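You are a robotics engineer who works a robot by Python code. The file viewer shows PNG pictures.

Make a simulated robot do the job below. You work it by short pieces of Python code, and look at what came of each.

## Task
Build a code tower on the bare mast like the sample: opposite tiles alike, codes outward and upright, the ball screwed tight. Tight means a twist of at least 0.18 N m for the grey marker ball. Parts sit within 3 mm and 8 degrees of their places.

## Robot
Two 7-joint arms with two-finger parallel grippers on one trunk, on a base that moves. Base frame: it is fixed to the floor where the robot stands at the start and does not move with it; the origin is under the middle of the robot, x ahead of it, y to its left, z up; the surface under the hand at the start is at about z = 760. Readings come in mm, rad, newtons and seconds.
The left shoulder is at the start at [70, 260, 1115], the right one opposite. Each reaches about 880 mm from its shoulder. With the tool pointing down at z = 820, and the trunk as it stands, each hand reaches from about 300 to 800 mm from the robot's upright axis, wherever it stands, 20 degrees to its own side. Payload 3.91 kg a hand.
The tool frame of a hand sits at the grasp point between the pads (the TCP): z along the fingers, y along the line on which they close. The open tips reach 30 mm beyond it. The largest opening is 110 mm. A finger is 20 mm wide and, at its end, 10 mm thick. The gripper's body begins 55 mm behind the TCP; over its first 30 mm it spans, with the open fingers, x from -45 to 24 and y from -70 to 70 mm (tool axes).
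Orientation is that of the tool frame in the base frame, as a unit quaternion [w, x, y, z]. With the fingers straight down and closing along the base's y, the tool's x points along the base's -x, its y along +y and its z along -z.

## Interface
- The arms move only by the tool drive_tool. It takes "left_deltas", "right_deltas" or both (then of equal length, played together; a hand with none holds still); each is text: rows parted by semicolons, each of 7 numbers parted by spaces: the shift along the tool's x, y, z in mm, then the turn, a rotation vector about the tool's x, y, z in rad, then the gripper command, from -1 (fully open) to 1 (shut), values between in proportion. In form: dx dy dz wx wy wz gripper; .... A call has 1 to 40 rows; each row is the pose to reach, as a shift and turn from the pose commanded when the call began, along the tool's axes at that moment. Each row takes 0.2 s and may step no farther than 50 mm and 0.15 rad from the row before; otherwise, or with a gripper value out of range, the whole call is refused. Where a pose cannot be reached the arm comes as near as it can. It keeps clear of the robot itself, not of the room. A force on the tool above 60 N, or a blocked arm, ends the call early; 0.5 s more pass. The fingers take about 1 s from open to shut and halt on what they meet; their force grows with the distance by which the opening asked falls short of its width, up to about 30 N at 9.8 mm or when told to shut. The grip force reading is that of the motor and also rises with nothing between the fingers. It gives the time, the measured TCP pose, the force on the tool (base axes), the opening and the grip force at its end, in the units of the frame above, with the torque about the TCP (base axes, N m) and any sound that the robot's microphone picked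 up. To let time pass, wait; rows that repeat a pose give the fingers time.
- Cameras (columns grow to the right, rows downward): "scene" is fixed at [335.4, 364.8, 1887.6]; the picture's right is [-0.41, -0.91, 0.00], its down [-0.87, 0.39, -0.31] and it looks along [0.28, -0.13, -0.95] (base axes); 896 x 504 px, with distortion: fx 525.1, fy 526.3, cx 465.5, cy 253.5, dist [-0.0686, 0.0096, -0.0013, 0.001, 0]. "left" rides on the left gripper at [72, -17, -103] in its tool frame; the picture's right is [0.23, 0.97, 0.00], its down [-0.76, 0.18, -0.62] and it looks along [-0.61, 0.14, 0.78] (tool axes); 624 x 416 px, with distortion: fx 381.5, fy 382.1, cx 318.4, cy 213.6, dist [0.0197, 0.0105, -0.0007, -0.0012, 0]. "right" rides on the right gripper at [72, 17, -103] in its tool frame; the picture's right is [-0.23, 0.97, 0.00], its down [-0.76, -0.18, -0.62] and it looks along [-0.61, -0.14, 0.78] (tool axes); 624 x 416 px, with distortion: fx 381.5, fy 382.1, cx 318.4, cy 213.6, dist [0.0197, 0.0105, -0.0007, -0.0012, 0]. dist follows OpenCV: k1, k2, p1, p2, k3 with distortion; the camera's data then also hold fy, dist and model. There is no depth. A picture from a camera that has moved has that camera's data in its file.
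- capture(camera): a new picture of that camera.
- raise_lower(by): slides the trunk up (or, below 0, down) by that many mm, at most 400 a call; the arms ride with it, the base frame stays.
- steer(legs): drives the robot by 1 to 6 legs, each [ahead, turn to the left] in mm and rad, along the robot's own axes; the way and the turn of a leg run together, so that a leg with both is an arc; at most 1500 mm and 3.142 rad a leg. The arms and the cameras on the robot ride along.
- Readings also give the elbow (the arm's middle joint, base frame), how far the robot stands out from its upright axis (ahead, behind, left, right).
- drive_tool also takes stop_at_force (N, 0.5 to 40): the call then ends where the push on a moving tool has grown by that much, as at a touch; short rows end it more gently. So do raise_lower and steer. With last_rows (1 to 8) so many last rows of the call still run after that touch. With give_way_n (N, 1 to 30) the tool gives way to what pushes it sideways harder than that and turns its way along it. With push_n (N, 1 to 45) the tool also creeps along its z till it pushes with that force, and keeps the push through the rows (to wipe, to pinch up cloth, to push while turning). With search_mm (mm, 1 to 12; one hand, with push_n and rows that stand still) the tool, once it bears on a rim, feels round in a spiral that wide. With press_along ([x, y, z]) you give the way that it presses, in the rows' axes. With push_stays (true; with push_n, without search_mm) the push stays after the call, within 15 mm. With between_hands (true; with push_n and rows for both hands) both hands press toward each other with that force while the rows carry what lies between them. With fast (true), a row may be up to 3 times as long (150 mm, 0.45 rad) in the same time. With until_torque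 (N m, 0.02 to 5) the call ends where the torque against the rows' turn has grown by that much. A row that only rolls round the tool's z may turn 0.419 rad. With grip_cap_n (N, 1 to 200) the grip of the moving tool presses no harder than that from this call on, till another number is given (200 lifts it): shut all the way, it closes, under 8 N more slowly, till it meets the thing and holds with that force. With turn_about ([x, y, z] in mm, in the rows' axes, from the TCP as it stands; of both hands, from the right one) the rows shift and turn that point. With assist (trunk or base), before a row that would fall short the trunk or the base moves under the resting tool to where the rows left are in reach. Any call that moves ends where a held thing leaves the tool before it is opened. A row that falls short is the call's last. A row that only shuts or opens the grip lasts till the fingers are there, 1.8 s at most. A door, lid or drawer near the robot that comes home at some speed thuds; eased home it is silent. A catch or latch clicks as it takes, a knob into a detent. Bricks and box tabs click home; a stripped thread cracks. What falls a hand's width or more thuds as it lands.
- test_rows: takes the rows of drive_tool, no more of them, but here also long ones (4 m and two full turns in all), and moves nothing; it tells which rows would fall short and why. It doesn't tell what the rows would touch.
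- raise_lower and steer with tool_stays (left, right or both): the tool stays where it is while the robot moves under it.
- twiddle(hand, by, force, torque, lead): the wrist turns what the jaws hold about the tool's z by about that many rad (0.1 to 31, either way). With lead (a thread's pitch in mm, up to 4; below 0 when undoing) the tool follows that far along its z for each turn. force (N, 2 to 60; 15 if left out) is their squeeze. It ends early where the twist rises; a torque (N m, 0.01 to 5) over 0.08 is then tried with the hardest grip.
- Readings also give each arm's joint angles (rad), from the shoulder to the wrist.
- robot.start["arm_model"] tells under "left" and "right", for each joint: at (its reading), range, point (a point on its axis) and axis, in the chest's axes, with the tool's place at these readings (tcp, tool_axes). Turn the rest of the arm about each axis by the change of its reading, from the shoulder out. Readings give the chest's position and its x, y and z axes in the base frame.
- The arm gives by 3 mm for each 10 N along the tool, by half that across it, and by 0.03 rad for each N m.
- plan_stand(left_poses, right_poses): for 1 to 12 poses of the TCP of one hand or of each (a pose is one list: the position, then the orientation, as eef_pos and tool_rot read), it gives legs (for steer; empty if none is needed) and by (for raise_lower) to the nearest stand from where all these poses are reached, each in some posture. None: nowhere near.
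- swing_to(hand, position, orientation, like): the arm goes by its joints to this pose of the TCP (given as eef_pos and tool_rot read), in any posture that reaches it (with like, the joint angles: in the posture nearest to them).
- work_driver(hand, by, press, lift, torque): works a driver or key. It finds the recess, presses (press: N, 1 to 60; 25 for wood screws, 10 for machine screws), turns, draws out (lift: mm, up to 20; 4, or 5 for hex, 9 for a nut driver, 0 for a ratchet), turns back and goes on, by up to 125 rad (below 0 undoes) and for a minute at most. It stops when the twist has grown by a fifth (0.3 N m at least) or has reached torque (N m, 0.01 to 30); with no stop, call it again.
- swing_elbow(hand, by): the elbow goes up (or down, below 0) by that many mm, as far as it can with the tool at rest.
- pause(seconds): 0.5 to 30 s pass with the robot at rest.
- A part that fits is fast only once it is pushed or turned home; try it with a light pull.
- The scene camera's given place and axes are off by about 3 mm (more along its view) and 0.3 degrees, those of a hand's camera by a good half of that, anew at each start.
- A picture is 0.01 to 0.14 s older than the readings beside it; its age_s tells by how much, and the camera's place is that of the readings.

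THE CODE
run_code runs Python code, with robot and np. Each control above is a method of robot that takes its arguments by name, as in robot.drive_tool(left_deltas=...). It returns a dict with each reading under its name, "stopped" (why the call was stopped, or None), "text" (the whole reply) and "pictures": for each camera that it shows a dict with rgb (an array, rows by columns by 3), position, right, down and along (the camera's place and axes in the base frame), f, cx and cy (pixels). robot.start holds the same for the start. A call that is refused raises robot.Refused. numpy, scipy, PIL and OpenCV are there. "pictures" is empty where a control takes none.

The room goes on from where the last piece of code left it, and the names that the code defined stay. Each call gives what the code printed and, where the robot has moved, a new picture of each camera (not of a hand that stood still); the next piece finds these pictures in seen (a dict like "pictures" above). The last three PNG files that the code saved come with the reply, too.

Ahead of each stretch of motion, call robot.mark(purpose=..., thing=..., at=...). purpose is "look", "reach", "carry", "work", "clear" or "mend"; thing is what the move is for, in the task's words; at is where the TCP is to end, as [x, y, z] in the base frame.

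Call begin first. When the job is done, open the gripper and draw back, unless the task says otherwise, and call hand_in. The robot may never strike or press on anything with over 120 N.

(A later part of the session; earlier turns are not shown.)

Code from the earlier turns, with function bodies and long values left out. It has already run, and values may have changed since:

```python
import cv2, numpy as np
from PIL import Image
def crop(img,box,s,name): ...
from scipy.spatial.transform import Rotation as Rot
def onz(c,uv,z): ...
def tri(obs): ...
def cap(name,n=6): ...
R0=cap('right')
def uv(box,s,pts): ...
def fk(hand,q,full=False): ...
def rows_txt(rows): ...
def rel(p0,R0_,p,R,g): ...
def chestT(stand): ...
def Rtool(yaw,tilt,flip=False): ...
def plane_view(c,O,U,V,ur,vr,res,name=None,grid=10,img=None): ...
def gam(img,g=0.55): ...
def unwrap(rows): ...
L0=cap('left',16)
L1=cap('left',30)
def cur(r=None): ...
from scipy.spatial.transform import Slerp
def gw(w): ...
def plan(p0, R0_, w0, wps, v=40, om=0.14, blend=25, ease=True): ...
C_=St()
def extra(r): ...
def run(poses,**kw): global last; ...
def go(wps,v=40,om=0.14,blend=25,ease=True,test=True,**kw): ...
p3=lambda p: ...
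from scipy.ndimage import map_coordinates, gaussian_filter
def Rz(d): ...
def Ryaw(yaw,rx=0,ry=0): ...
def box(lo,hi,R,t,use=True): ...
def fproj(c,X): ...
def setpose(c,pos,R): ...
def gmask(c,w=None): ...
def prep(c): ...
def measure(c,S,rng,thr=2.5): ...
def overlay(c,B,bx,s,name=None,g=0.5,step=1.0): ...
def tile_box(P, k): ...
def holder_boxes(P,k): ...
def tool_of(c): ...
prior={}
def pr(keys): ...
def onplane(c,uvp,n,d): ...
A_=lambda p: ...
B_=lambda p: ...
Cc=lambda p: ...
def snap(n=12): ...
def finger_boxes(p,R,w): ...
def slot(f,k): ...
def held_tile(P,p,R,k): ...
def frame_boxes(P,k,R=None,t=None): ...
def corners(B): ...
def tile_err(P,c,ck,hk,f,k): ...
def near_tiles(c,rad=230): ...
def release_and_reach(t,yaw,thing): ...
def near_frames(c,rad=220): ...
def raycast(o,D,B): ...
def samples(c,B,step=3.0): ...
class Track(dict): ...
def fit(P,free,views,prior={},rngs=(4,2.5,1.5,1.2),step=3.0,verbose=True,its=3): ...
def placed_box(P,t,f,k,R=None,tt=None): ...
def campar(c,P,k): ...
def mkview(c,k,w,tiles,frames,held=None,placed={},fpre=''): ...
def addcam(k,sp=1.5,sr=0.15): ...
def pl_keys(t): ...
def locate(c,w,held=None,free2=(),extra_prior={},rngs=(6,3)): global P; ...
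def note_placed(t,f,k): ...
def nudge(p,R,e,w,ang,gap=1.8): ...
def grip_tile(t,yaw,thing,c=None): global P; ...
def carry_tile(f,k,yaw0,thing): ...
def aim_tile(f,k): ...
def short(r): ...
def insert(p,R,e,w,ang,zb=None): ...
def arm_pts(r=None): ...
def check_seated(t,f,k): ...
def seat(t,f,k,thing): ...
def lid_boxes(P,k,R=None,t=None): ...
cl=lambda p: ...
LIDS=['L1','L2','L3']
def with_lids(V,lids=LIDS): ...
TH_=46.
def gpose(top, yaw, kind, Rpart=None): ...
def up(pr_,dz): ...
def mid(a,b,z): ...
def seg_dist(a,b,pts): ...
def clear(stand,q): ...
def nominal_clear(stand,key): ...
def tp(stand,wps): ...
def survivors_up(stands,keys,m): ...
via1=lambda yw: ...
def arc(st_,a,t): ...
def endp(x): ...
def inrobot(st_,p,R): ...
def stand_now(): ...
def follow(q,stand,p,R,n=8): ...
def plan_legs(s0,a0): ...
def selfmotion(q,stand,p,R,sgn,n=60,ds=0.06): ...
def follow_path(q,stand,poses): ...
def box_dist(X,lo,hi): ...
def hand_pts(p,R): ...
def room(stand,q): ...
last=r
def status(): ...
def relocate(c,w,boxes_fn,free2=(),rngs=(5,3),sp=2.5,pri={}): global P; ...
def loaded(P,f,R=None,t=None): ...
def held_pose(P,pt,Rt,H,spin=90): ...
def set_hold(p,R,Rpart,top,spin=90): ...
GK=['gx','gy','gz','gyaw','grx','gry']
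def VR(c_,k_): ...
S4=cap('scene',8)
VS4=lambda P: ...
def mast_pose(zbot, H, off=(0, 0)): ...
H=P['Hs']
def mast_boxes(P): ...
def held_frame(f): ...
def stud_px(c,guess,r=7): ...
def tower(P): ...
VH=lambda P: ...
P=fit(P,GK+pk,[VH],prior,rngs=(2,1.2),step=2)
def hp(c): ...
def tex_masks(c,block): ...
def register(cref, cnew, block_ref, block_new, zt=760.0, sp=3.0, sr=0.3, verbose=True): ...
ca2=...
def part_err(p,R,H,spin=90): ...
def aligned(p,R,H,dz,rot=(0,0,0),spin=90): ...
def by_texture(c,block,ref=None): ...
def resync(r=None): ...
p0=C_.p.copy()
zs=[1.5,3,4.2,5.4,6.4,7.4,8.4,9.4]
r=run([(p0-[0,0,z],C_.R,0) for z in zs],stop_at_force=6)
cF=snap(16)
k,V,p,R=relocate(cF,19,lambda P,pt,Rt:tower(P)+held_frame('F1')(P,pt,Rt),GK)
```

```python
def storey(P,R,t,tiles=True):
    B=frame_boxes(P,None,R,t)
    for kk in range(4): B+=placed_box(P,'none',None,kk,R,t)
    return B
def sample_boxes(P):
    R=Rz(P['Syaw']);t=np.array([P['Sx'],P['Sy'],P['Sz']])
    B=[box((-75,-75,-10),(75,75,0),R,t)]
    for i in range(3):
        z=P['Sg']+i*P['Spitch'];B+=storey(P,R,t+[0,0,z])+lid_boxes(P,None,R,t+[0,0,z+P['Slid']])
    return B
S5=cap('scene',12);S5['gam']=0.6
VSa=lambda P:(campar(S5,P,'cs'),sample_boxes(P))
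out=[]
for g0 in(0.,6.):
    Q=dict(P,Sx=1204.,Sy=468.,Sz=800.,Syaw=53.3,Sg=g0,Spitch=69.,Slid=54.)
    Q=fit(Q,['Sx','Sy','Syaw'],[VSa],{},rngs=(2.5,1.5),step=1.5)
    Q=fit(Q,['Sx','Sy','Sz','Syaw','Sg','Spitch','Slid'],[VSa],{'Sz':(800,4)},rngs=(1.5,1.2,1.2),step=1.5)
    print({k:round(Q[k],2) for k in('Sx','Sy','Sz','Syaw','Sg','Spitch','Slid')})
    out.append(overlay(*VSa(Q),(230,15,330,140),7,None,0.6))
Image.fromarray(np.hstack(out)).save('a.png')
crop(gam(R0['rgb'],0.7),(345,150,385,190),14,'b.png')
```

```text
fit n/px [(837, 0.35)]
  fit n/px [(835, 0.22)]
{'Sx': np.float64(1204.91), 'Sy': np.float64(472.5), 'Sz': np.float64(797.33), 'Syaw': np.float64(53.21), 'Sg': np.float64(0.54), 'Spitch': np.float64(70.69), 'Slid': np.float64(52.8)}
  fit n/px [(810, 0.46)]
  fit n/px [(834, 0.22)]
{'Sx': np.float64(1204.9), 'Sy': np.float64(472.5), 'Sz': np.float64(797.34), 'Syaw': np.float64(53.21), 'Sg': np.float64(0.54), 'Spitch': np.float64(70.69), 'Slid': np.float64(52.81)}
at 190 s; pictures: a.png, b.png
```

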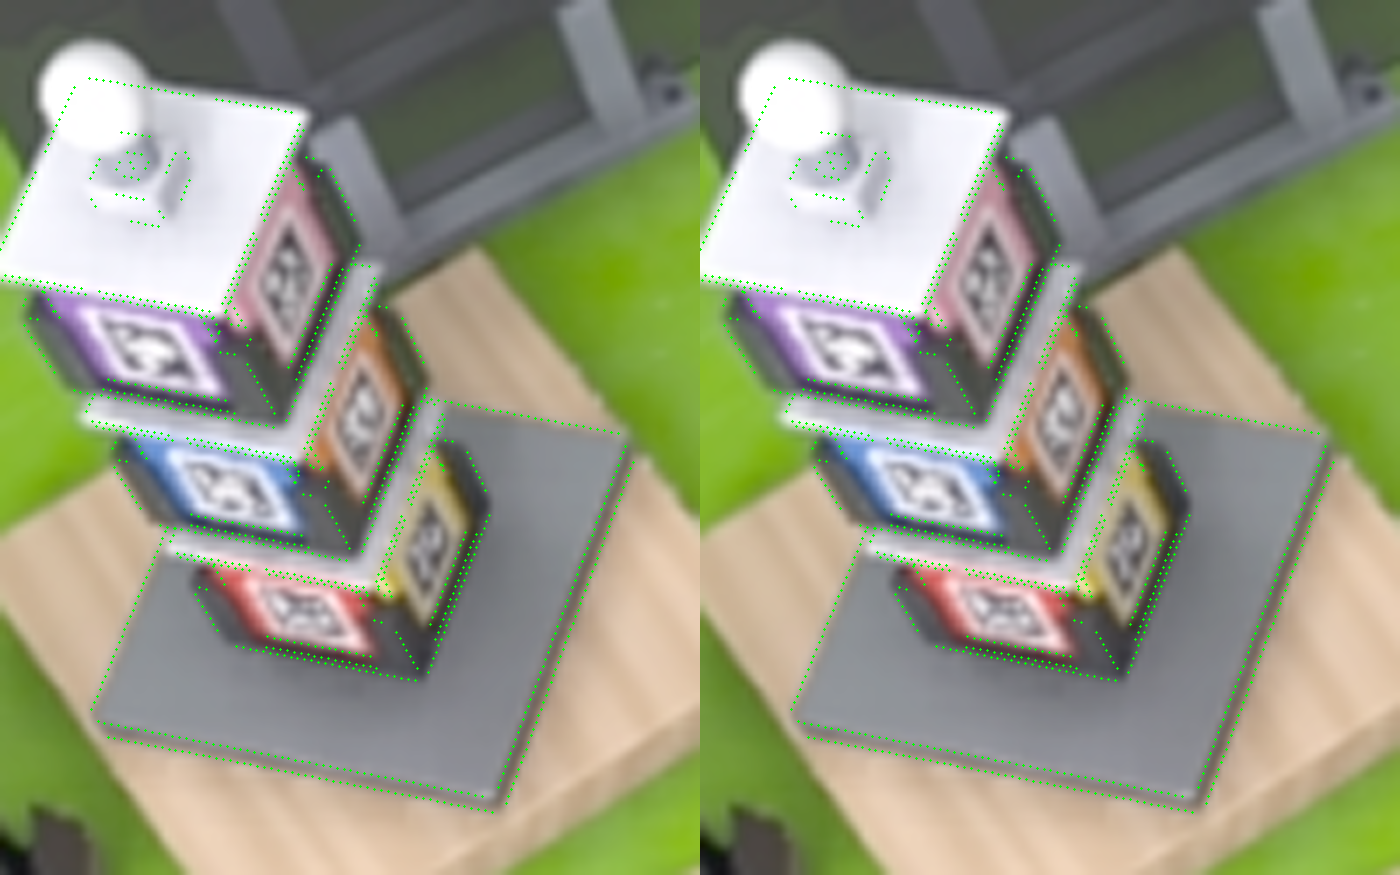

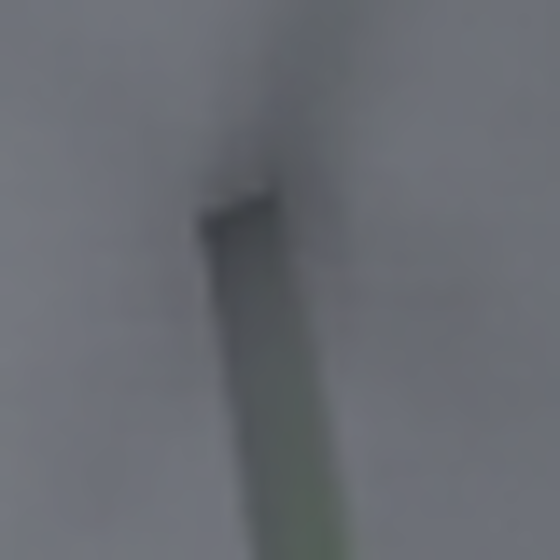

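```python
def peak(c,guess,r=3):
    g=hp(c);u,v=np.round(guess).astype(int);w=g[v-r:v+r+1,u-r:u+r+1];j,i=np.unravel_index(w.argmax(),w.shape);u,v=u-r+i,v-r+j
    f=lambda a,b,c_:0.5*(a-c_)/(a-2*b+c_)
    return np.array([u+f(g[v,u-1],g[v,u],g[v,u+1]),v+f(g[v-1,u],g[v,u],g[v+1,u])])
cf=campar(cF,P,k);cr0=campar(R0,P,'r0');css=campar(S4,P,'cs')
cams_=[(cr0,uv((270,80),5,[(65,272)])[0],uv((270,80),5,[(104,298)])[0]),(css,uv((515,210),7,[(782,503)])[0],uv((515,210),7,[(763,497)])[0]),(ca2,uv((312,0),3,[(482,569)])[0],uv((312,0),3,[(488,583)])[0]),(cf,uv((130,0),3,[(957,255)])[0],uv((130,0),3,[(967,269)])[0])]
print('speck',tri([(a,b) for a,b,_ in cams_]));print('corner',tri([(a,c_) for a,_,c_ in cams_]))
for i in(2,3): print(tri([(cams_[0][0],cams_[0][1]),(cams_[i][0],cams_[i][1])])[0],tri([(cams_[0][0],cams_[0][2]),(cams_[i][0],cams_[i][2])])[0])
ims=[cv2.resize(gam(a['rgb'],0.7)[int(c_[1])-14:int(c_[1])+14,int(c_[0])-14:int(c_[0])+14],None,fx=12,fy=12,interpolation=cv2.INTER_CUBIC) for a,_,c_ in cams_]
Image.fromarray(np.hstack(ims)).save('a.png')
crop(gam(cF['rgb'],0.5),(150,190,450,300),4.5,'b.png')
S6=cap('scene',6);crop(gam(S6['rgb'],0.6),(500,215,640,325),8,'c.png')
```

```text
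speck (array([459.649, -83.428, 756.641]), [array([-0.1,  0.7]), array([ 0.4, -0.1]), array([-0.4, -0. ]), array([0.3, 2.6])])
corner (array([462.385, -73.014, 770.419]), [array([-0.4,  0.6]), array([ 0.3, -0. ]), array([-0.2,  0.3]), array([-0.1,  1.7])])
[458.965 -83.34  756.366] [462.014 -72.975 770.101]
[459.731 -84.13  756.034] [462.292 -73.132 770.3  ]
at 190 s; pictures: a.png, b.png, c.png
```

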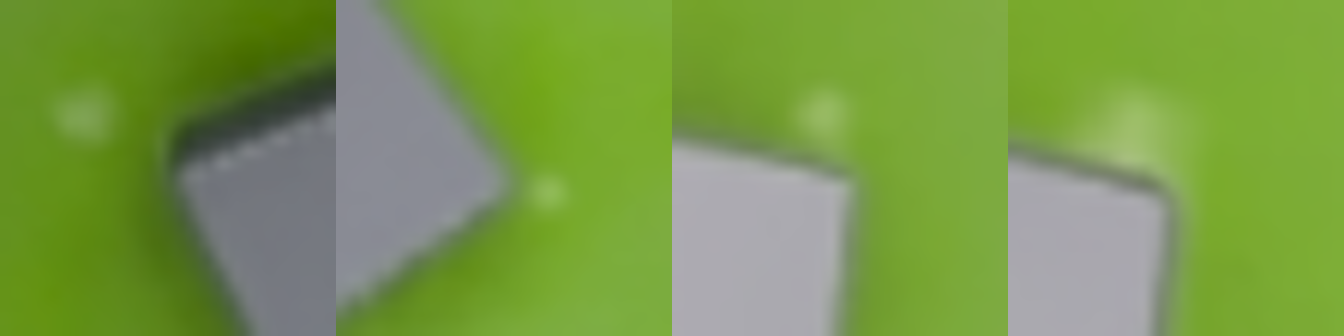

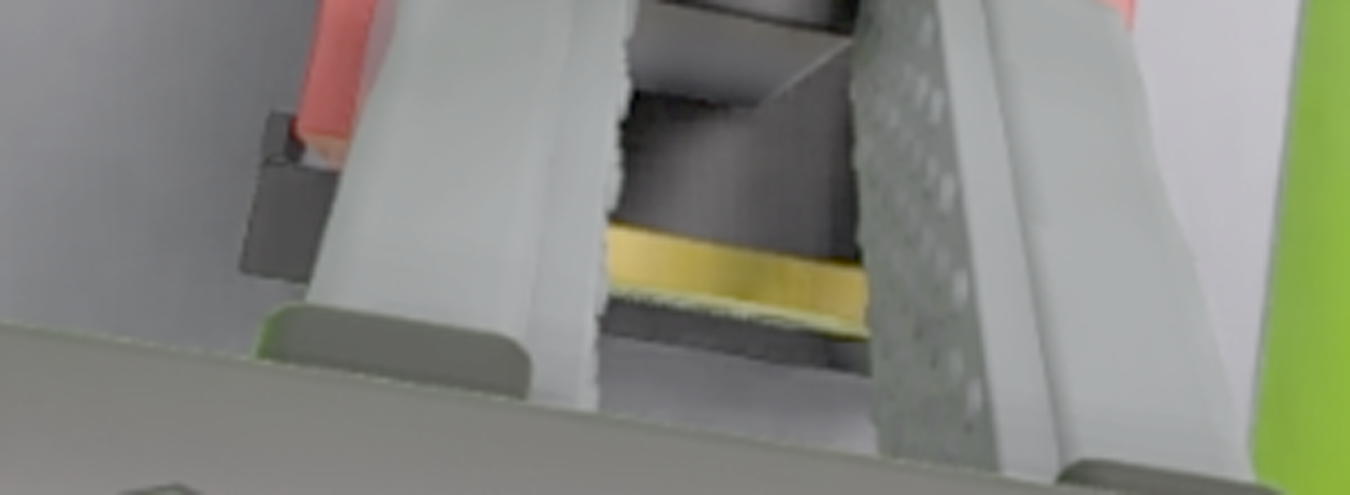

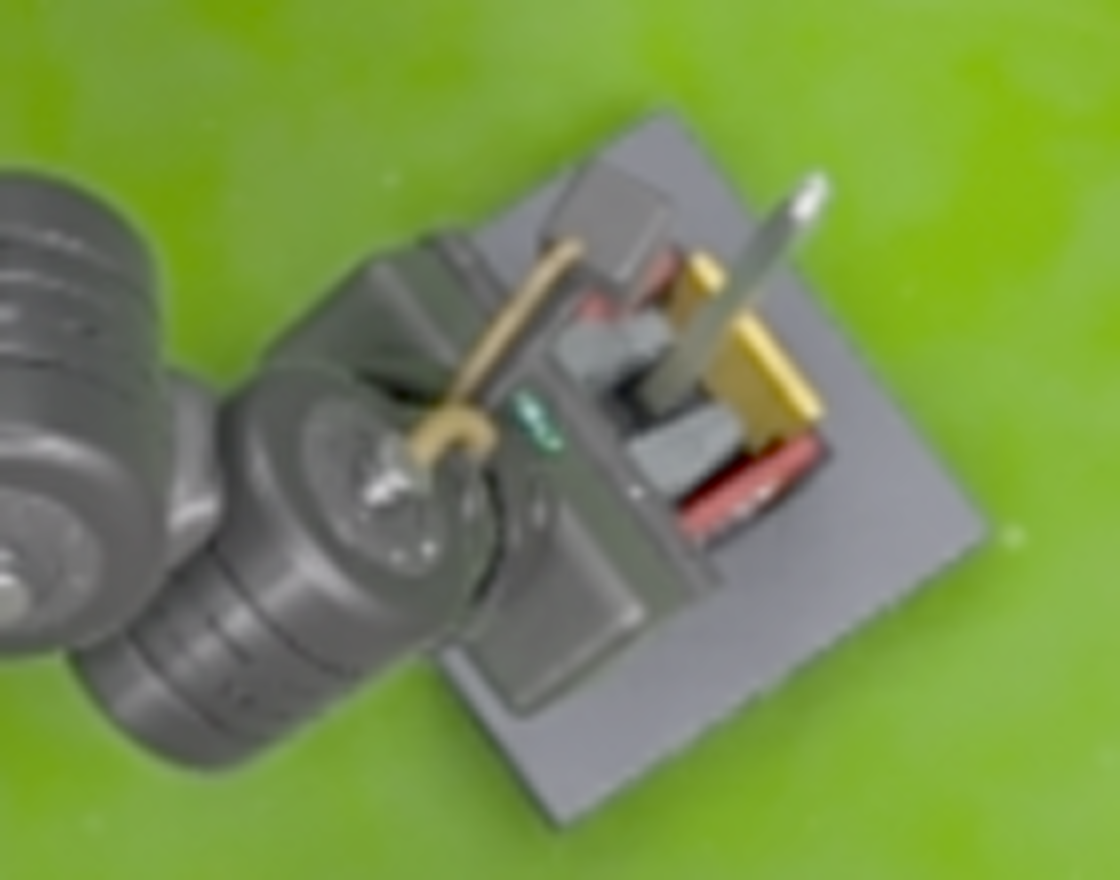

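```python
Rm=Rz(P['Myaw']);O=np.array([P['Mx'],P['My'],771.])
def prof(c,O,U,V,us,vs):
    X=O+us[:,None,None]*U+vs[None,:,None]*V;q=fproj(c,X.reshape(-1,3))[0]
    return np.stack([map_coordinates(c['rgb'][...,k].astype(float),[q[:,1],q[:,0]],order=3) for k in range(3)],-1).reshape(len(us),len(vs),3).mean(1)
us=np.arange(73,78.1,0.4)
for s in(1,-1): print(s,[(round(u,1),int(a[1]),int(a[2])) for u,a in zip(us,prof(cf,O,s*Rm[:,0],Rm[:,1],us,np.arange(-65,-30,1.)))])
# tray edge seen from the first stand
c1=campar(L1,P,'c1');c0=campar(L0,P,'c0')
e1=Rz(10.4)[:,0];e2=Rz(10.4)[:,1]
Xe=onz(c0,uv((100,160),4,[(700,65)])[0],773);print(Xe,Xe@e1)
plane_view(c0,(Xe[0],Xe[1],0),e2,(0,0,1),(-30,30),(750,785),0.07,'a.png',5,gam(L0['rgb'],0.7))
Xe=onz(c0,uv((100,160),4,[(700,65)])[0],773)
print(prof(c0,np.array([Xe[0],Xe[1],0]),np.array([0,0,1.]),e2,np.arange(752,782,1.5),np.arange(-30,30,1.)).round().astype(int).tolist())
```

```text
1 [(np.float64(73.0), 95, 100), (np.float64(73.4), 94, 100), (np.float64(73.8), 97, 102), (np.float64(74.2), 99, 103), (np.float64(74.6), 83, 81), (np.float64(75.0), 67, 53), (np.float64(75.4), 69, 37), (np.float64(75.8), 75, 24), (np.float64(76.2), 78, 13), (np.float64(76.6), 81, 8), (np.float64(77.0), 83, 7), (np.float64(77.4), 86, 8), (np.float64(77.8), 89, 8)]
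-1 [(np.float64(73.0), 146, 154), (np.float64(73.4), 145, 153), (np.float64(73.8), 146, 153), (np.float64(74.2), 141, 146), (np.float64(74.6), 121, 119), (np.float64(75.0), 102, 86), (np.float64(75.4), 101, 66), (np.float64(75.8), 108, 51), (np.float64(76.2), 112, 36), (np.float64(76.6), 115, 26), (np.float64(77.0), 118, 22), (np.float64(77.4), 120, 21), (np.float64(77.8), 120, 21)]
[615.459 439.373 773.   ] 684.6628597646029
[[77, 126, 13], [75, 123, 12], [73, 119, 12], [70, 115, 10], [67, 110, 9], [65, 104, 9], [65, 99, 12], [69, 94, 19], [80, 92, 33], [96, 94, 50], [107, 93, 59], [109, 88, 58], [122, 95, 65], [155, 123, 91], [183, 147, 113], [190, 152, 116], [189, 150, 113], [189, 149, 112], [189, 149, 112], [189, 149, 112]]
at 190 s; pictures: a.png
```

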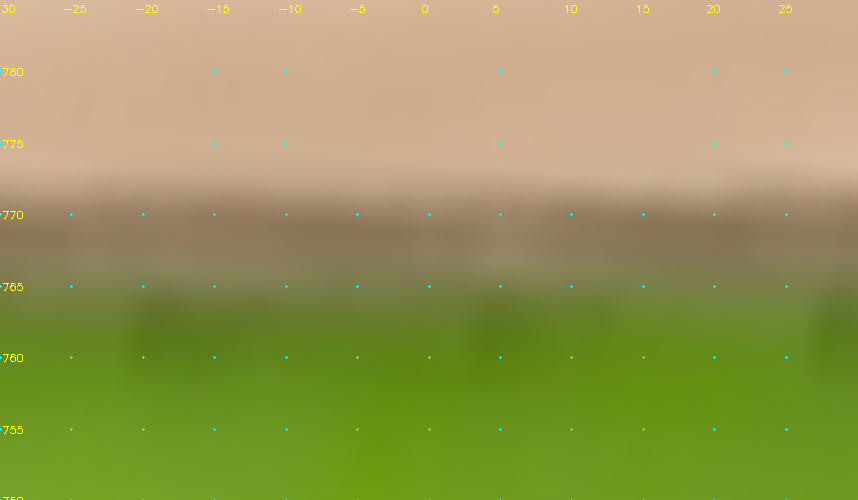

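```python
def st_now(): return tuple(last['chest position'][:2])+(stand_now()[2],last['chest position'][2])
def preview(wps,v=40,om=0.14,blend=25):
    st_=st_now();q=np.array(last['left_joint angles']);c_,Rc_=chestT(st_);pp,RRr=fk('left',q);off=c_+Rc_@pp-C_.p
    poses=plan(C_.p,C_.R,C_.w,wps,v,om,blend);rm=[];svs=[];Qs=[]
    for p,R,_ in poses:
        q,sv=follow(q,st_,p+off,R);rm.append(room(st_,q));svs.append(sv);Qs.append(q)
    print('  rows',len(poses),'room',np.min(rm,0).round(0),'sv',round(min(svs),3),'end q',q.round(2),'min',np.min(Qs,0).round(2),'max',np.max(Qs,0).round(2),clear(st_,q)[1])
    print('  ',robot.test_rows(left_deltas=rows_txt(unwrap([rel(C_.p,C_.R,p,R,gw(w)) for p,R,w in poses])))['text'][:200])
def lid_grip(l):
    Rl=Ryaw(P[l+'yaw'],P.get(l+'rx',0),P.get(l+'ry',0));top=np.array([P[l+'x'],P[l+'y'],P['z0']+P.get(l+'dz',0)])+Rl[:,2]*P['LH']
    return gpose(top,P[l+'yaw'],'L',Rl@Rz(-P[l+'yaw'])),Rl,top
C_.p=np.array([523.2,26.0,843.4])
GL,_,_=lid_grip('L3')
back=C_.p-55*C_.R[:,2]
W=[(back,C_.R,30),(np.array([640,190,925.]),Rtool(-68,TH_,True),30),(np.array([775,440,915.]),Rtool(-28,TH_,True),30),(GL[0]+[0,-3,60],GL[1],30),(GL[0]+[0,-4,32],GL[1],30)]
preview(W,v=[18,42,42,42,20],blend=[15,60,60,15])
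```

```text
rows 22 room [155.  20. 142. 811.] sv 0.172 end q [ 0.37  1.84 -2.18  1.72  0.15 -0.71 -0.11] min [ 0.34  1.38 -2.18  1.72 -0.24 -0.79 -1.46] max [ 0.52  2.04 -1.13  2.31  0.8  -0.52 -0.11] [ 648.  496. 1271.]
   every row is in reach
at 190 s; pictures: scene
```

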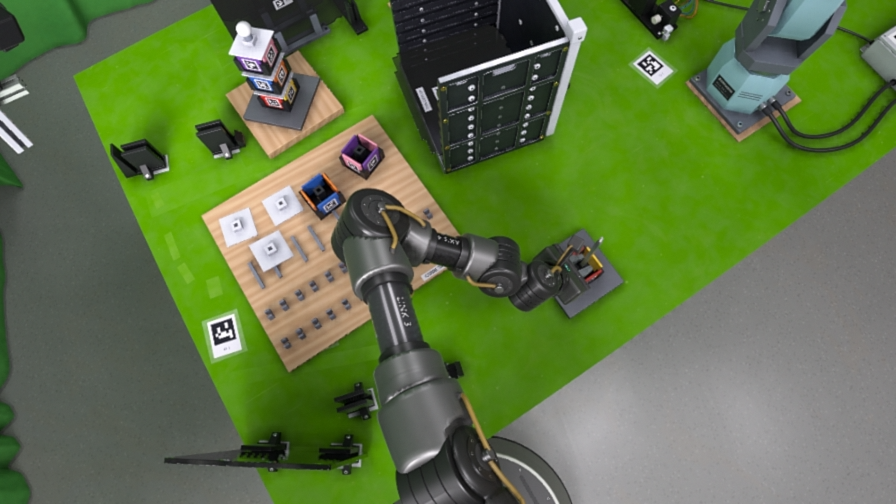

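```python
robot.mark(purpose='clear',thing='frame with red and yellow tiles',at=back.tolist())
run([(C_.p,C_.R,27)])
cG=snap(8)
W[0]=(back,C_.R,27);W[1:]=[(a,b,31) for a,b,_ in W[1:]]
robot.mark(purpose='reach',thing='lid',at=GL[0].tolist())
go(W,v=[18,42,42,42,20],blend=[15,60,60,15]);status()
c=snap(16)
k,V,p,R=relocate(c,31,lambda P,pt,Rt:sum([lid_boxes(P,l) for l in LIDS],[])+loaded(P,'F2'),['L3x','L3y','L3yaw','L3dz','L3rx','L3ry'],rngs=(12,8,5,3),sp=4,pri={a:(P[a],0.7) for a in['L3x','L3y','L3yaw','L3dz','L3rx','L3ry']})
pr(['L3x','L3y','L3yaw','L3dz','L3rx','L3ry'])
overlay(*V(P),(0,0,624,320),2.2,'a.png',0.9);
S7=cap('scene',6);crop(gam(S7['rgb'],0.6),(520,215,640,325),7,'c.png')
```

```text
t 191.5 p [521.   28.8 844.3] F [0.5, 0.4, 0.0] w 26.1 stop None | cmd [523.2  26.  843.4] []
t 196.4 p [830.  606.7 840.7] F [-0.2, 0.3, -0.4] w 30.4 stop None | cmd [830.1 605.3 843.2] []
  q [ 0.41  1.83 -2.22  1.7   0.16 -0.71 -0.12] elbow [648.1, 495.7, 1268.9] room chassis/mast/panel/zmin [328. 439. 146. 810.]
  fit n/px [(1356, 0.31)]
  c61 tool [832.96 605.73 844.08] vs cmd [2.9  0.4  0.89] [-0.3  -0.26 -0.41]
{'L3x': 843.36, 'L3y': 616.5, 'L3yaw': 10.11, 'L3dz': 6.11, 'L3rx': 8.75, 'L3ry': -0.22}
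at 196 s; pictures: scene, left, a.png, c.png
```

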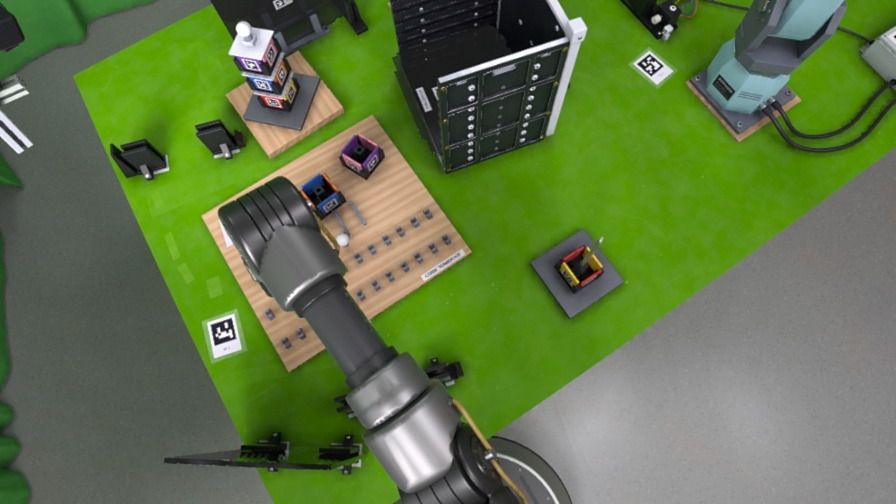

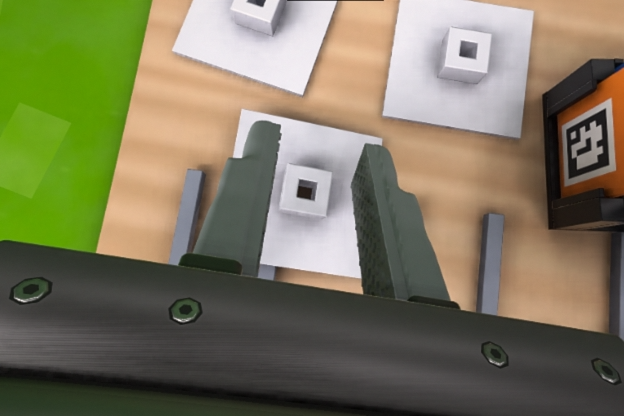

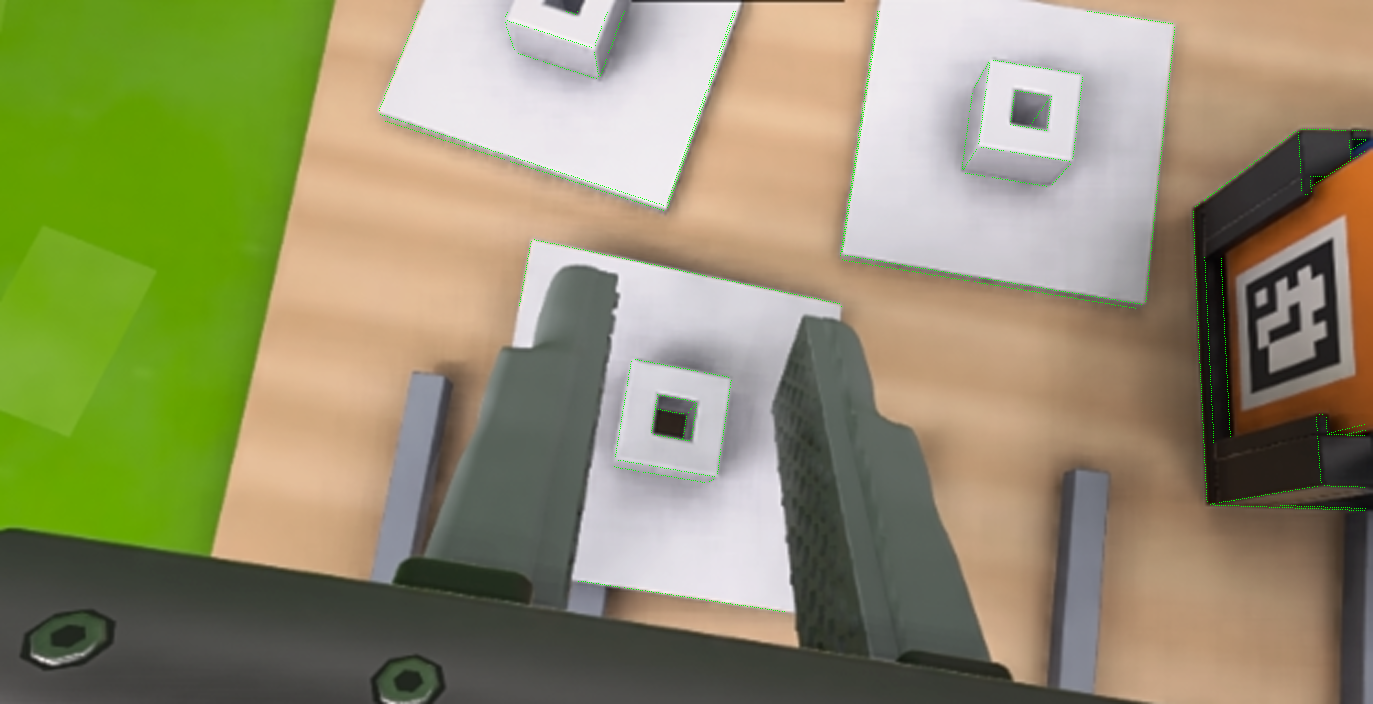

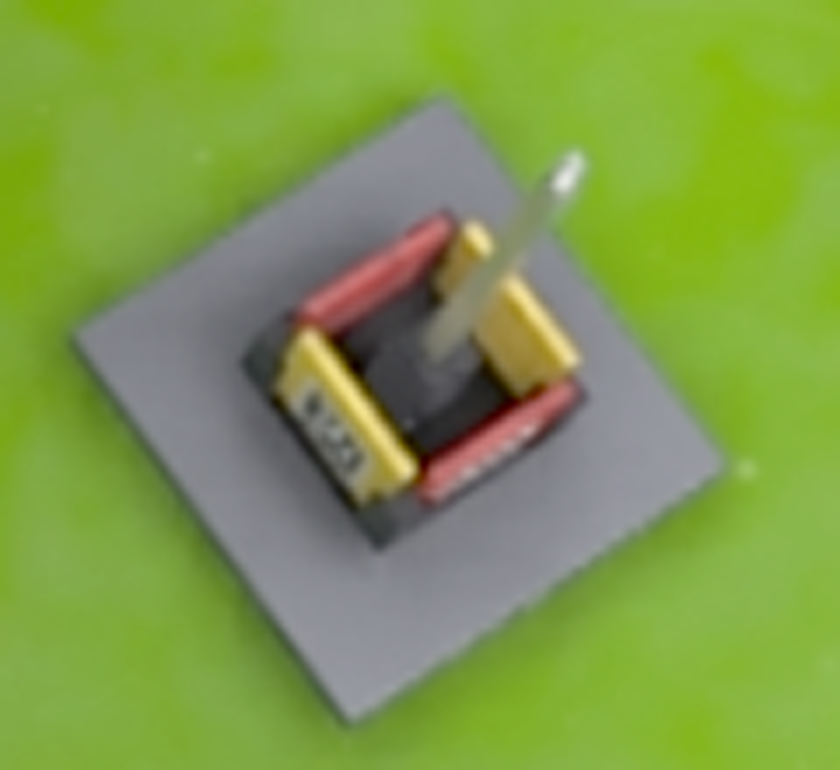

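```python
def lid_keys(l): return [l+a for a in('x','y','yaw','dz','rx','ry')]
def grip_lid(l,p,R,others):
    C_.p=p;C_.R=Slerp([0,1],Rot.from_matrix([C_.R,R]))(0.7).as_matrix()
    G,Rl,top=lid_grip(l);n=Rl[:,2]
    robot.mark(purpose='reach',thing='lid',at=G[0].tolist())
    r=go([(G[0]+18*n,G[1],31),(G[0],G[1],31)],v=[10,6],blend=5,stop_at_force=4)
    assert not r['stopped']
    run([(C_.p,C_.R,0)])
    c=snap(16);lk=lid_keys(l)
    k,V,p,R=relocate(c,21,lambda P,pt,Rt:lid_boxes(P,l)+others(P),lk,pri={a:(P.get(a,0),1.5 if a[2:] in('x','y','yaw') else 0.6) for a in lk})
    pr(lk);G,Rl,top=lid_grip(l);set_hold(p,R,Rl,top,0);C_.p=p
    overlay(*V(P),(130,30,500,310),3,'a.png',1.0)
grip_lid('L3',p,R,lambda P:lid_boxes(P,'L1')+lid_boxes(P,'L2')+loaded(P,'F2'))
```

```text
t 198.5 p [827.7 609.1 806.9] F [0.2, 0.5, -0.1] w 30.4 stop None | cmd [829.7 609.1 811. ] []
t 199.1 p [829.1 609.8 807.7] F [-0.2, -0.2, 0.1] w 21.2 stop None | cmd [829.7 609.1 811. ] []
  fit n/px [(1043, 0.22)]
  c62 tool [829.65 608.77 810.92] vs cmd [-0.07 -0.33 -0.07] [-0.19  0.24 -0.06]
{'L3x': 843.06, 'L3y': 616.4, 'L3yaw': 10.32, 'L3dz': 6.16, 'L3rx': 9.04, 'L3ry': 0.18}
{'gx': 14.6, 'gy': 0.28, 'gz': -17.35, 'gyaw': 0.27, 'grx': 0.44, 'gry': 0.18}
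at 199 s; pictures: scene, left, a.png
```

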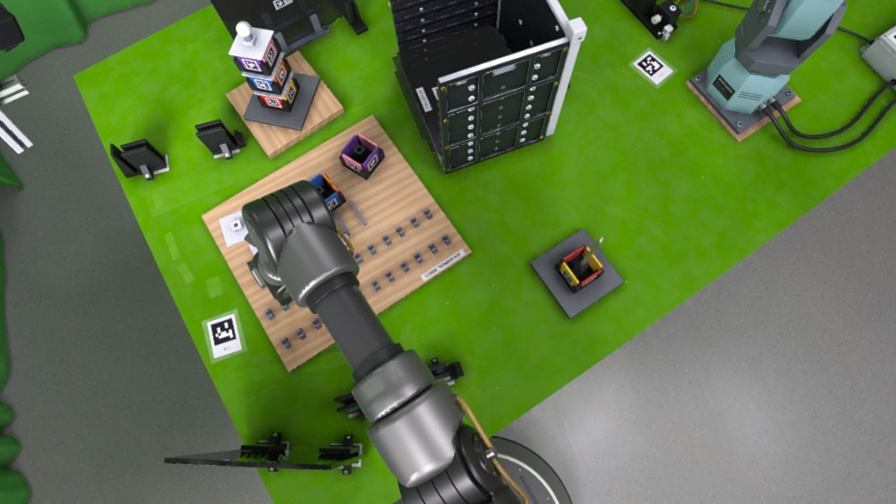

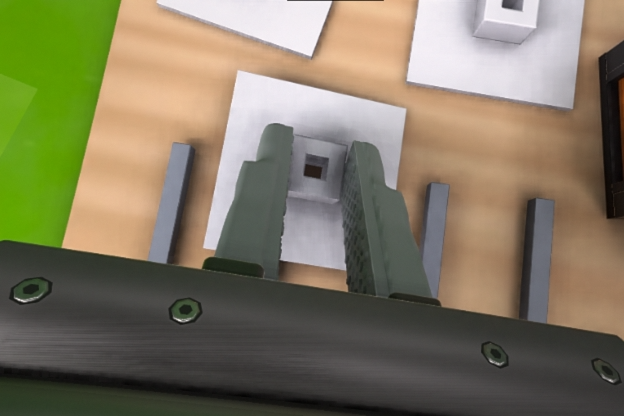

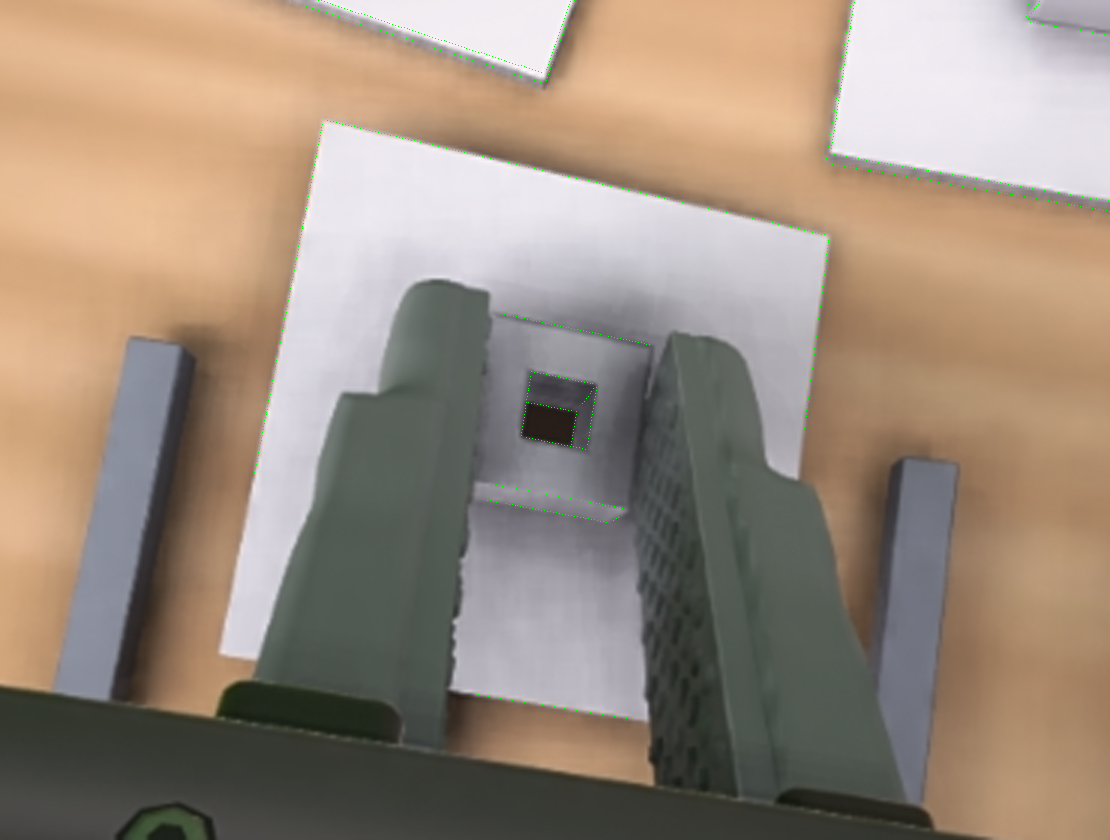

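```python
def held_lid(P,pt,Rt): return lid_boxes(P,None,*held_pose(P,pt,Rt,P['LH'],0))
H=P['LH'];TG=mast_pose(P['Mtop']+9,H);bias=np.array([-2.5,-1,0])
robot.mark(purpose='carry',thing='lid',at=mast_pose(832,H)[0].tolist())
W=[(C_.p+[0,-8,85],C_.R,0),(np.array([795,410,955.]),Rtool(-32,TH_,True),0),(np.array([665,110,1052.]),Rtool(-76,TH_,True),0),(TG[0]+bias+[0,0,6],TG[1],0),(TG[0]+bias,TG[1],0)]
preview(W,v=[22,42,42,36,10],blend=[25,70,60,5])
go(W,v=[22,42,42,36,10],blend=[25,70,60,5]);status()
c=snap(24)
HBL=[(228,58),(415,98),(445,320),(180,300),(180,150)]
cc,p,R=by_texture(c,[HBL]);print(part_err(p,R,H,0))
crop(gam(c['rgb'],0.8),(270,120,370,220),8,'a.png')
```

```text
rows 25 room [104.  24. 143. 787.] sv 0.256 end q [-0.43  2.4  -0.35  2.35  0.11 -0.55 -0.82] min [-0.43  1.76 -2.19  1.67  0.1  -0.72 -1.1 ] max [ 0.34  2.41 -0.35  2.35  0.65 -0.24 -0.05] [ 561.  299. 1440.]
   every row is in reach
t 204.5 p [ 517.5   28.1 1036. ] F [0.4, -0.1, -0.1] w 21.2 stop None | cmd [ 520.4   26.6 1038.7] []
  q [-0.4   2.29 -0.26  2.35 -0.04 -0.56 -0.83] elbow [586.0, 320.5, 1419.9] room chassis/mast/panel/zmin [ 266.   24.  161. 1009.]
  reg [5590 6745] res 0.44 dx [-0.13 -1.62 -2.61 -0.22 -0.15 -0.07] sd [0.15 0.14 0.16 0.01 0.01 0.01]
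  tool [ 520.56   24.48 1036.18] vs cmd [ 0.17 -2.08 -2.55] [-0.22 -0.15 -0.07] reading [517.5, 28.1, 1036.0]
(array([-2.259, -3.206,  6.513]), array([-0.22 , -0.155, -0.074]))
at 205 s; pictures: scene, left, a.png
```

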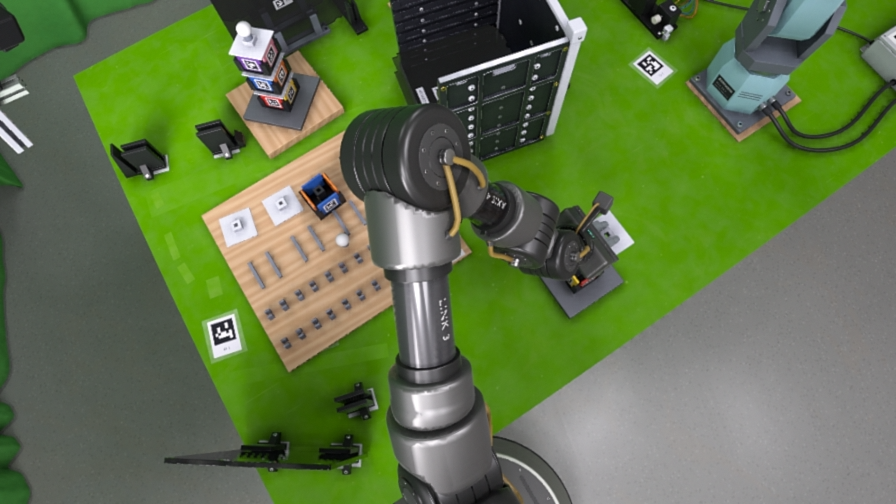

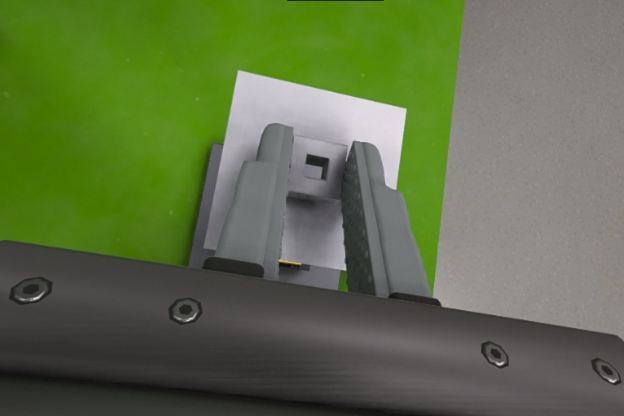

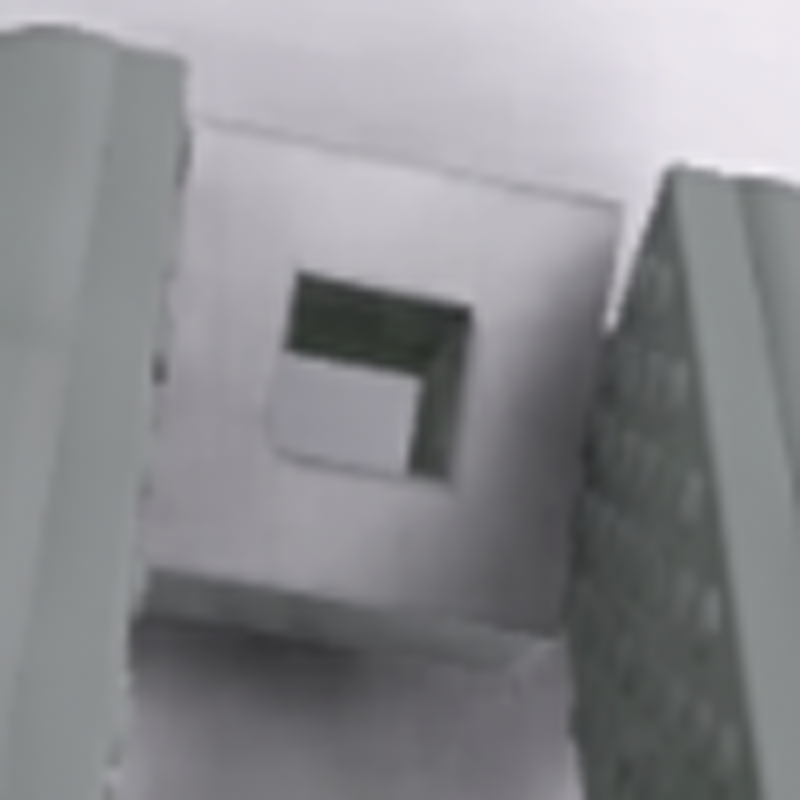

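```python
def refit_hold(c,cc,fn,w):
    global P
    c['gam']=0.7;c.pop('g',None);prep(c);cc=dict(cc,g=c['g'])
    V=lambda P:(cc,fn(P,*tool_of(cc))+finger_boxes(*tool_of(cc),w))
    P=fit(P,GK,[V],prior,rngs=(2.5,1.5,1.2),step=2);pr(GK)
refit_hold(c,cc,held_lid,21)
C_.p,C_.R=p,R
e,w=part_err(p,R,H,0);print(e,w)
tg=aligned(p,R,H,3.5,(-0.5*w[0],-0.5*w[1],-0.7*w[2]),0)
run([(0.3*p+0.7*tg[0]+[0,0,1],tg[1],0),(tg[0],tg[1],0)])
c=snap(24);cc,p,R=by_texture(c,[HBL]);print(part_err(p,R,H,0))
im=cv2.resize(gam(c['rgb'],0.8)[140:200,290:350],None,fx=12,fy=12,interpolation=cv2.INTER_CUBIC).copy()
for a in np.linspace(0,6.28,40):
    q=(fproj(cc,np.array([[P['Mx']+2.25*np.cos(a),P['My']+2.25*np.sin(a),P['Mtop']]]))[0][0]-[290,140]+0.5)*12;cv2.circle(im,(int(q[0]),int(q[1])),1,(255,0,0),-1)
Image.fromarray(im).save('a.png')
C_.p,C_.R=p,R
preview([(p-[0,0,175],R,0)],v=10)
```

```text
fit n/px [(322, 0.08)]
{'gx': 14.54, 'gy': 0.13, 'gz': -17.38, 'gyaw': 0.29, 'grx': 0.47, 'gry': 0.08}
[-2.398 -3.198  6.49 ] [-0.32  -0.2   -0.052]
t 205.3 p [ 521.1   31.3 1032.5] F [0.0, 0.1, 0.0] w 21.2 stop None | cmd [ 523.    27.6 1033.2] []
  reg [5562 6781] res 0.44 dx [-0.23  0.69 -0.87 -0.07 -0.1  -0.03] sd [0.14 0.15 0.16 0.01 0.01 0.01]
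  tool [ 522.99   28.13 1032.37] vs cmd [-0.02  0.54 -0.86] [-0.07 -0.1  -0.03] reading [521.1, 31.3, 1032.5]
(array([0.026, 0.501, 2.66 ]), array([-0.23 , -0.203, -0.046]))
  rows 20 room [194.  19. 161. 830.] sv 0.241 end q [-1.2   2.04  0.12  2.13  0.35 -0.75 -1.29] min [-1.2   2.03 -0.27  2.13 -0.03 -0.75 -1.29] max [-0.41  2.27  0.12  2.35  0.35 -0.57 -0.85] [ 636.  274. 1243.]
   every row is in reach
at 205 s; pictures: scene, left, a.png
```

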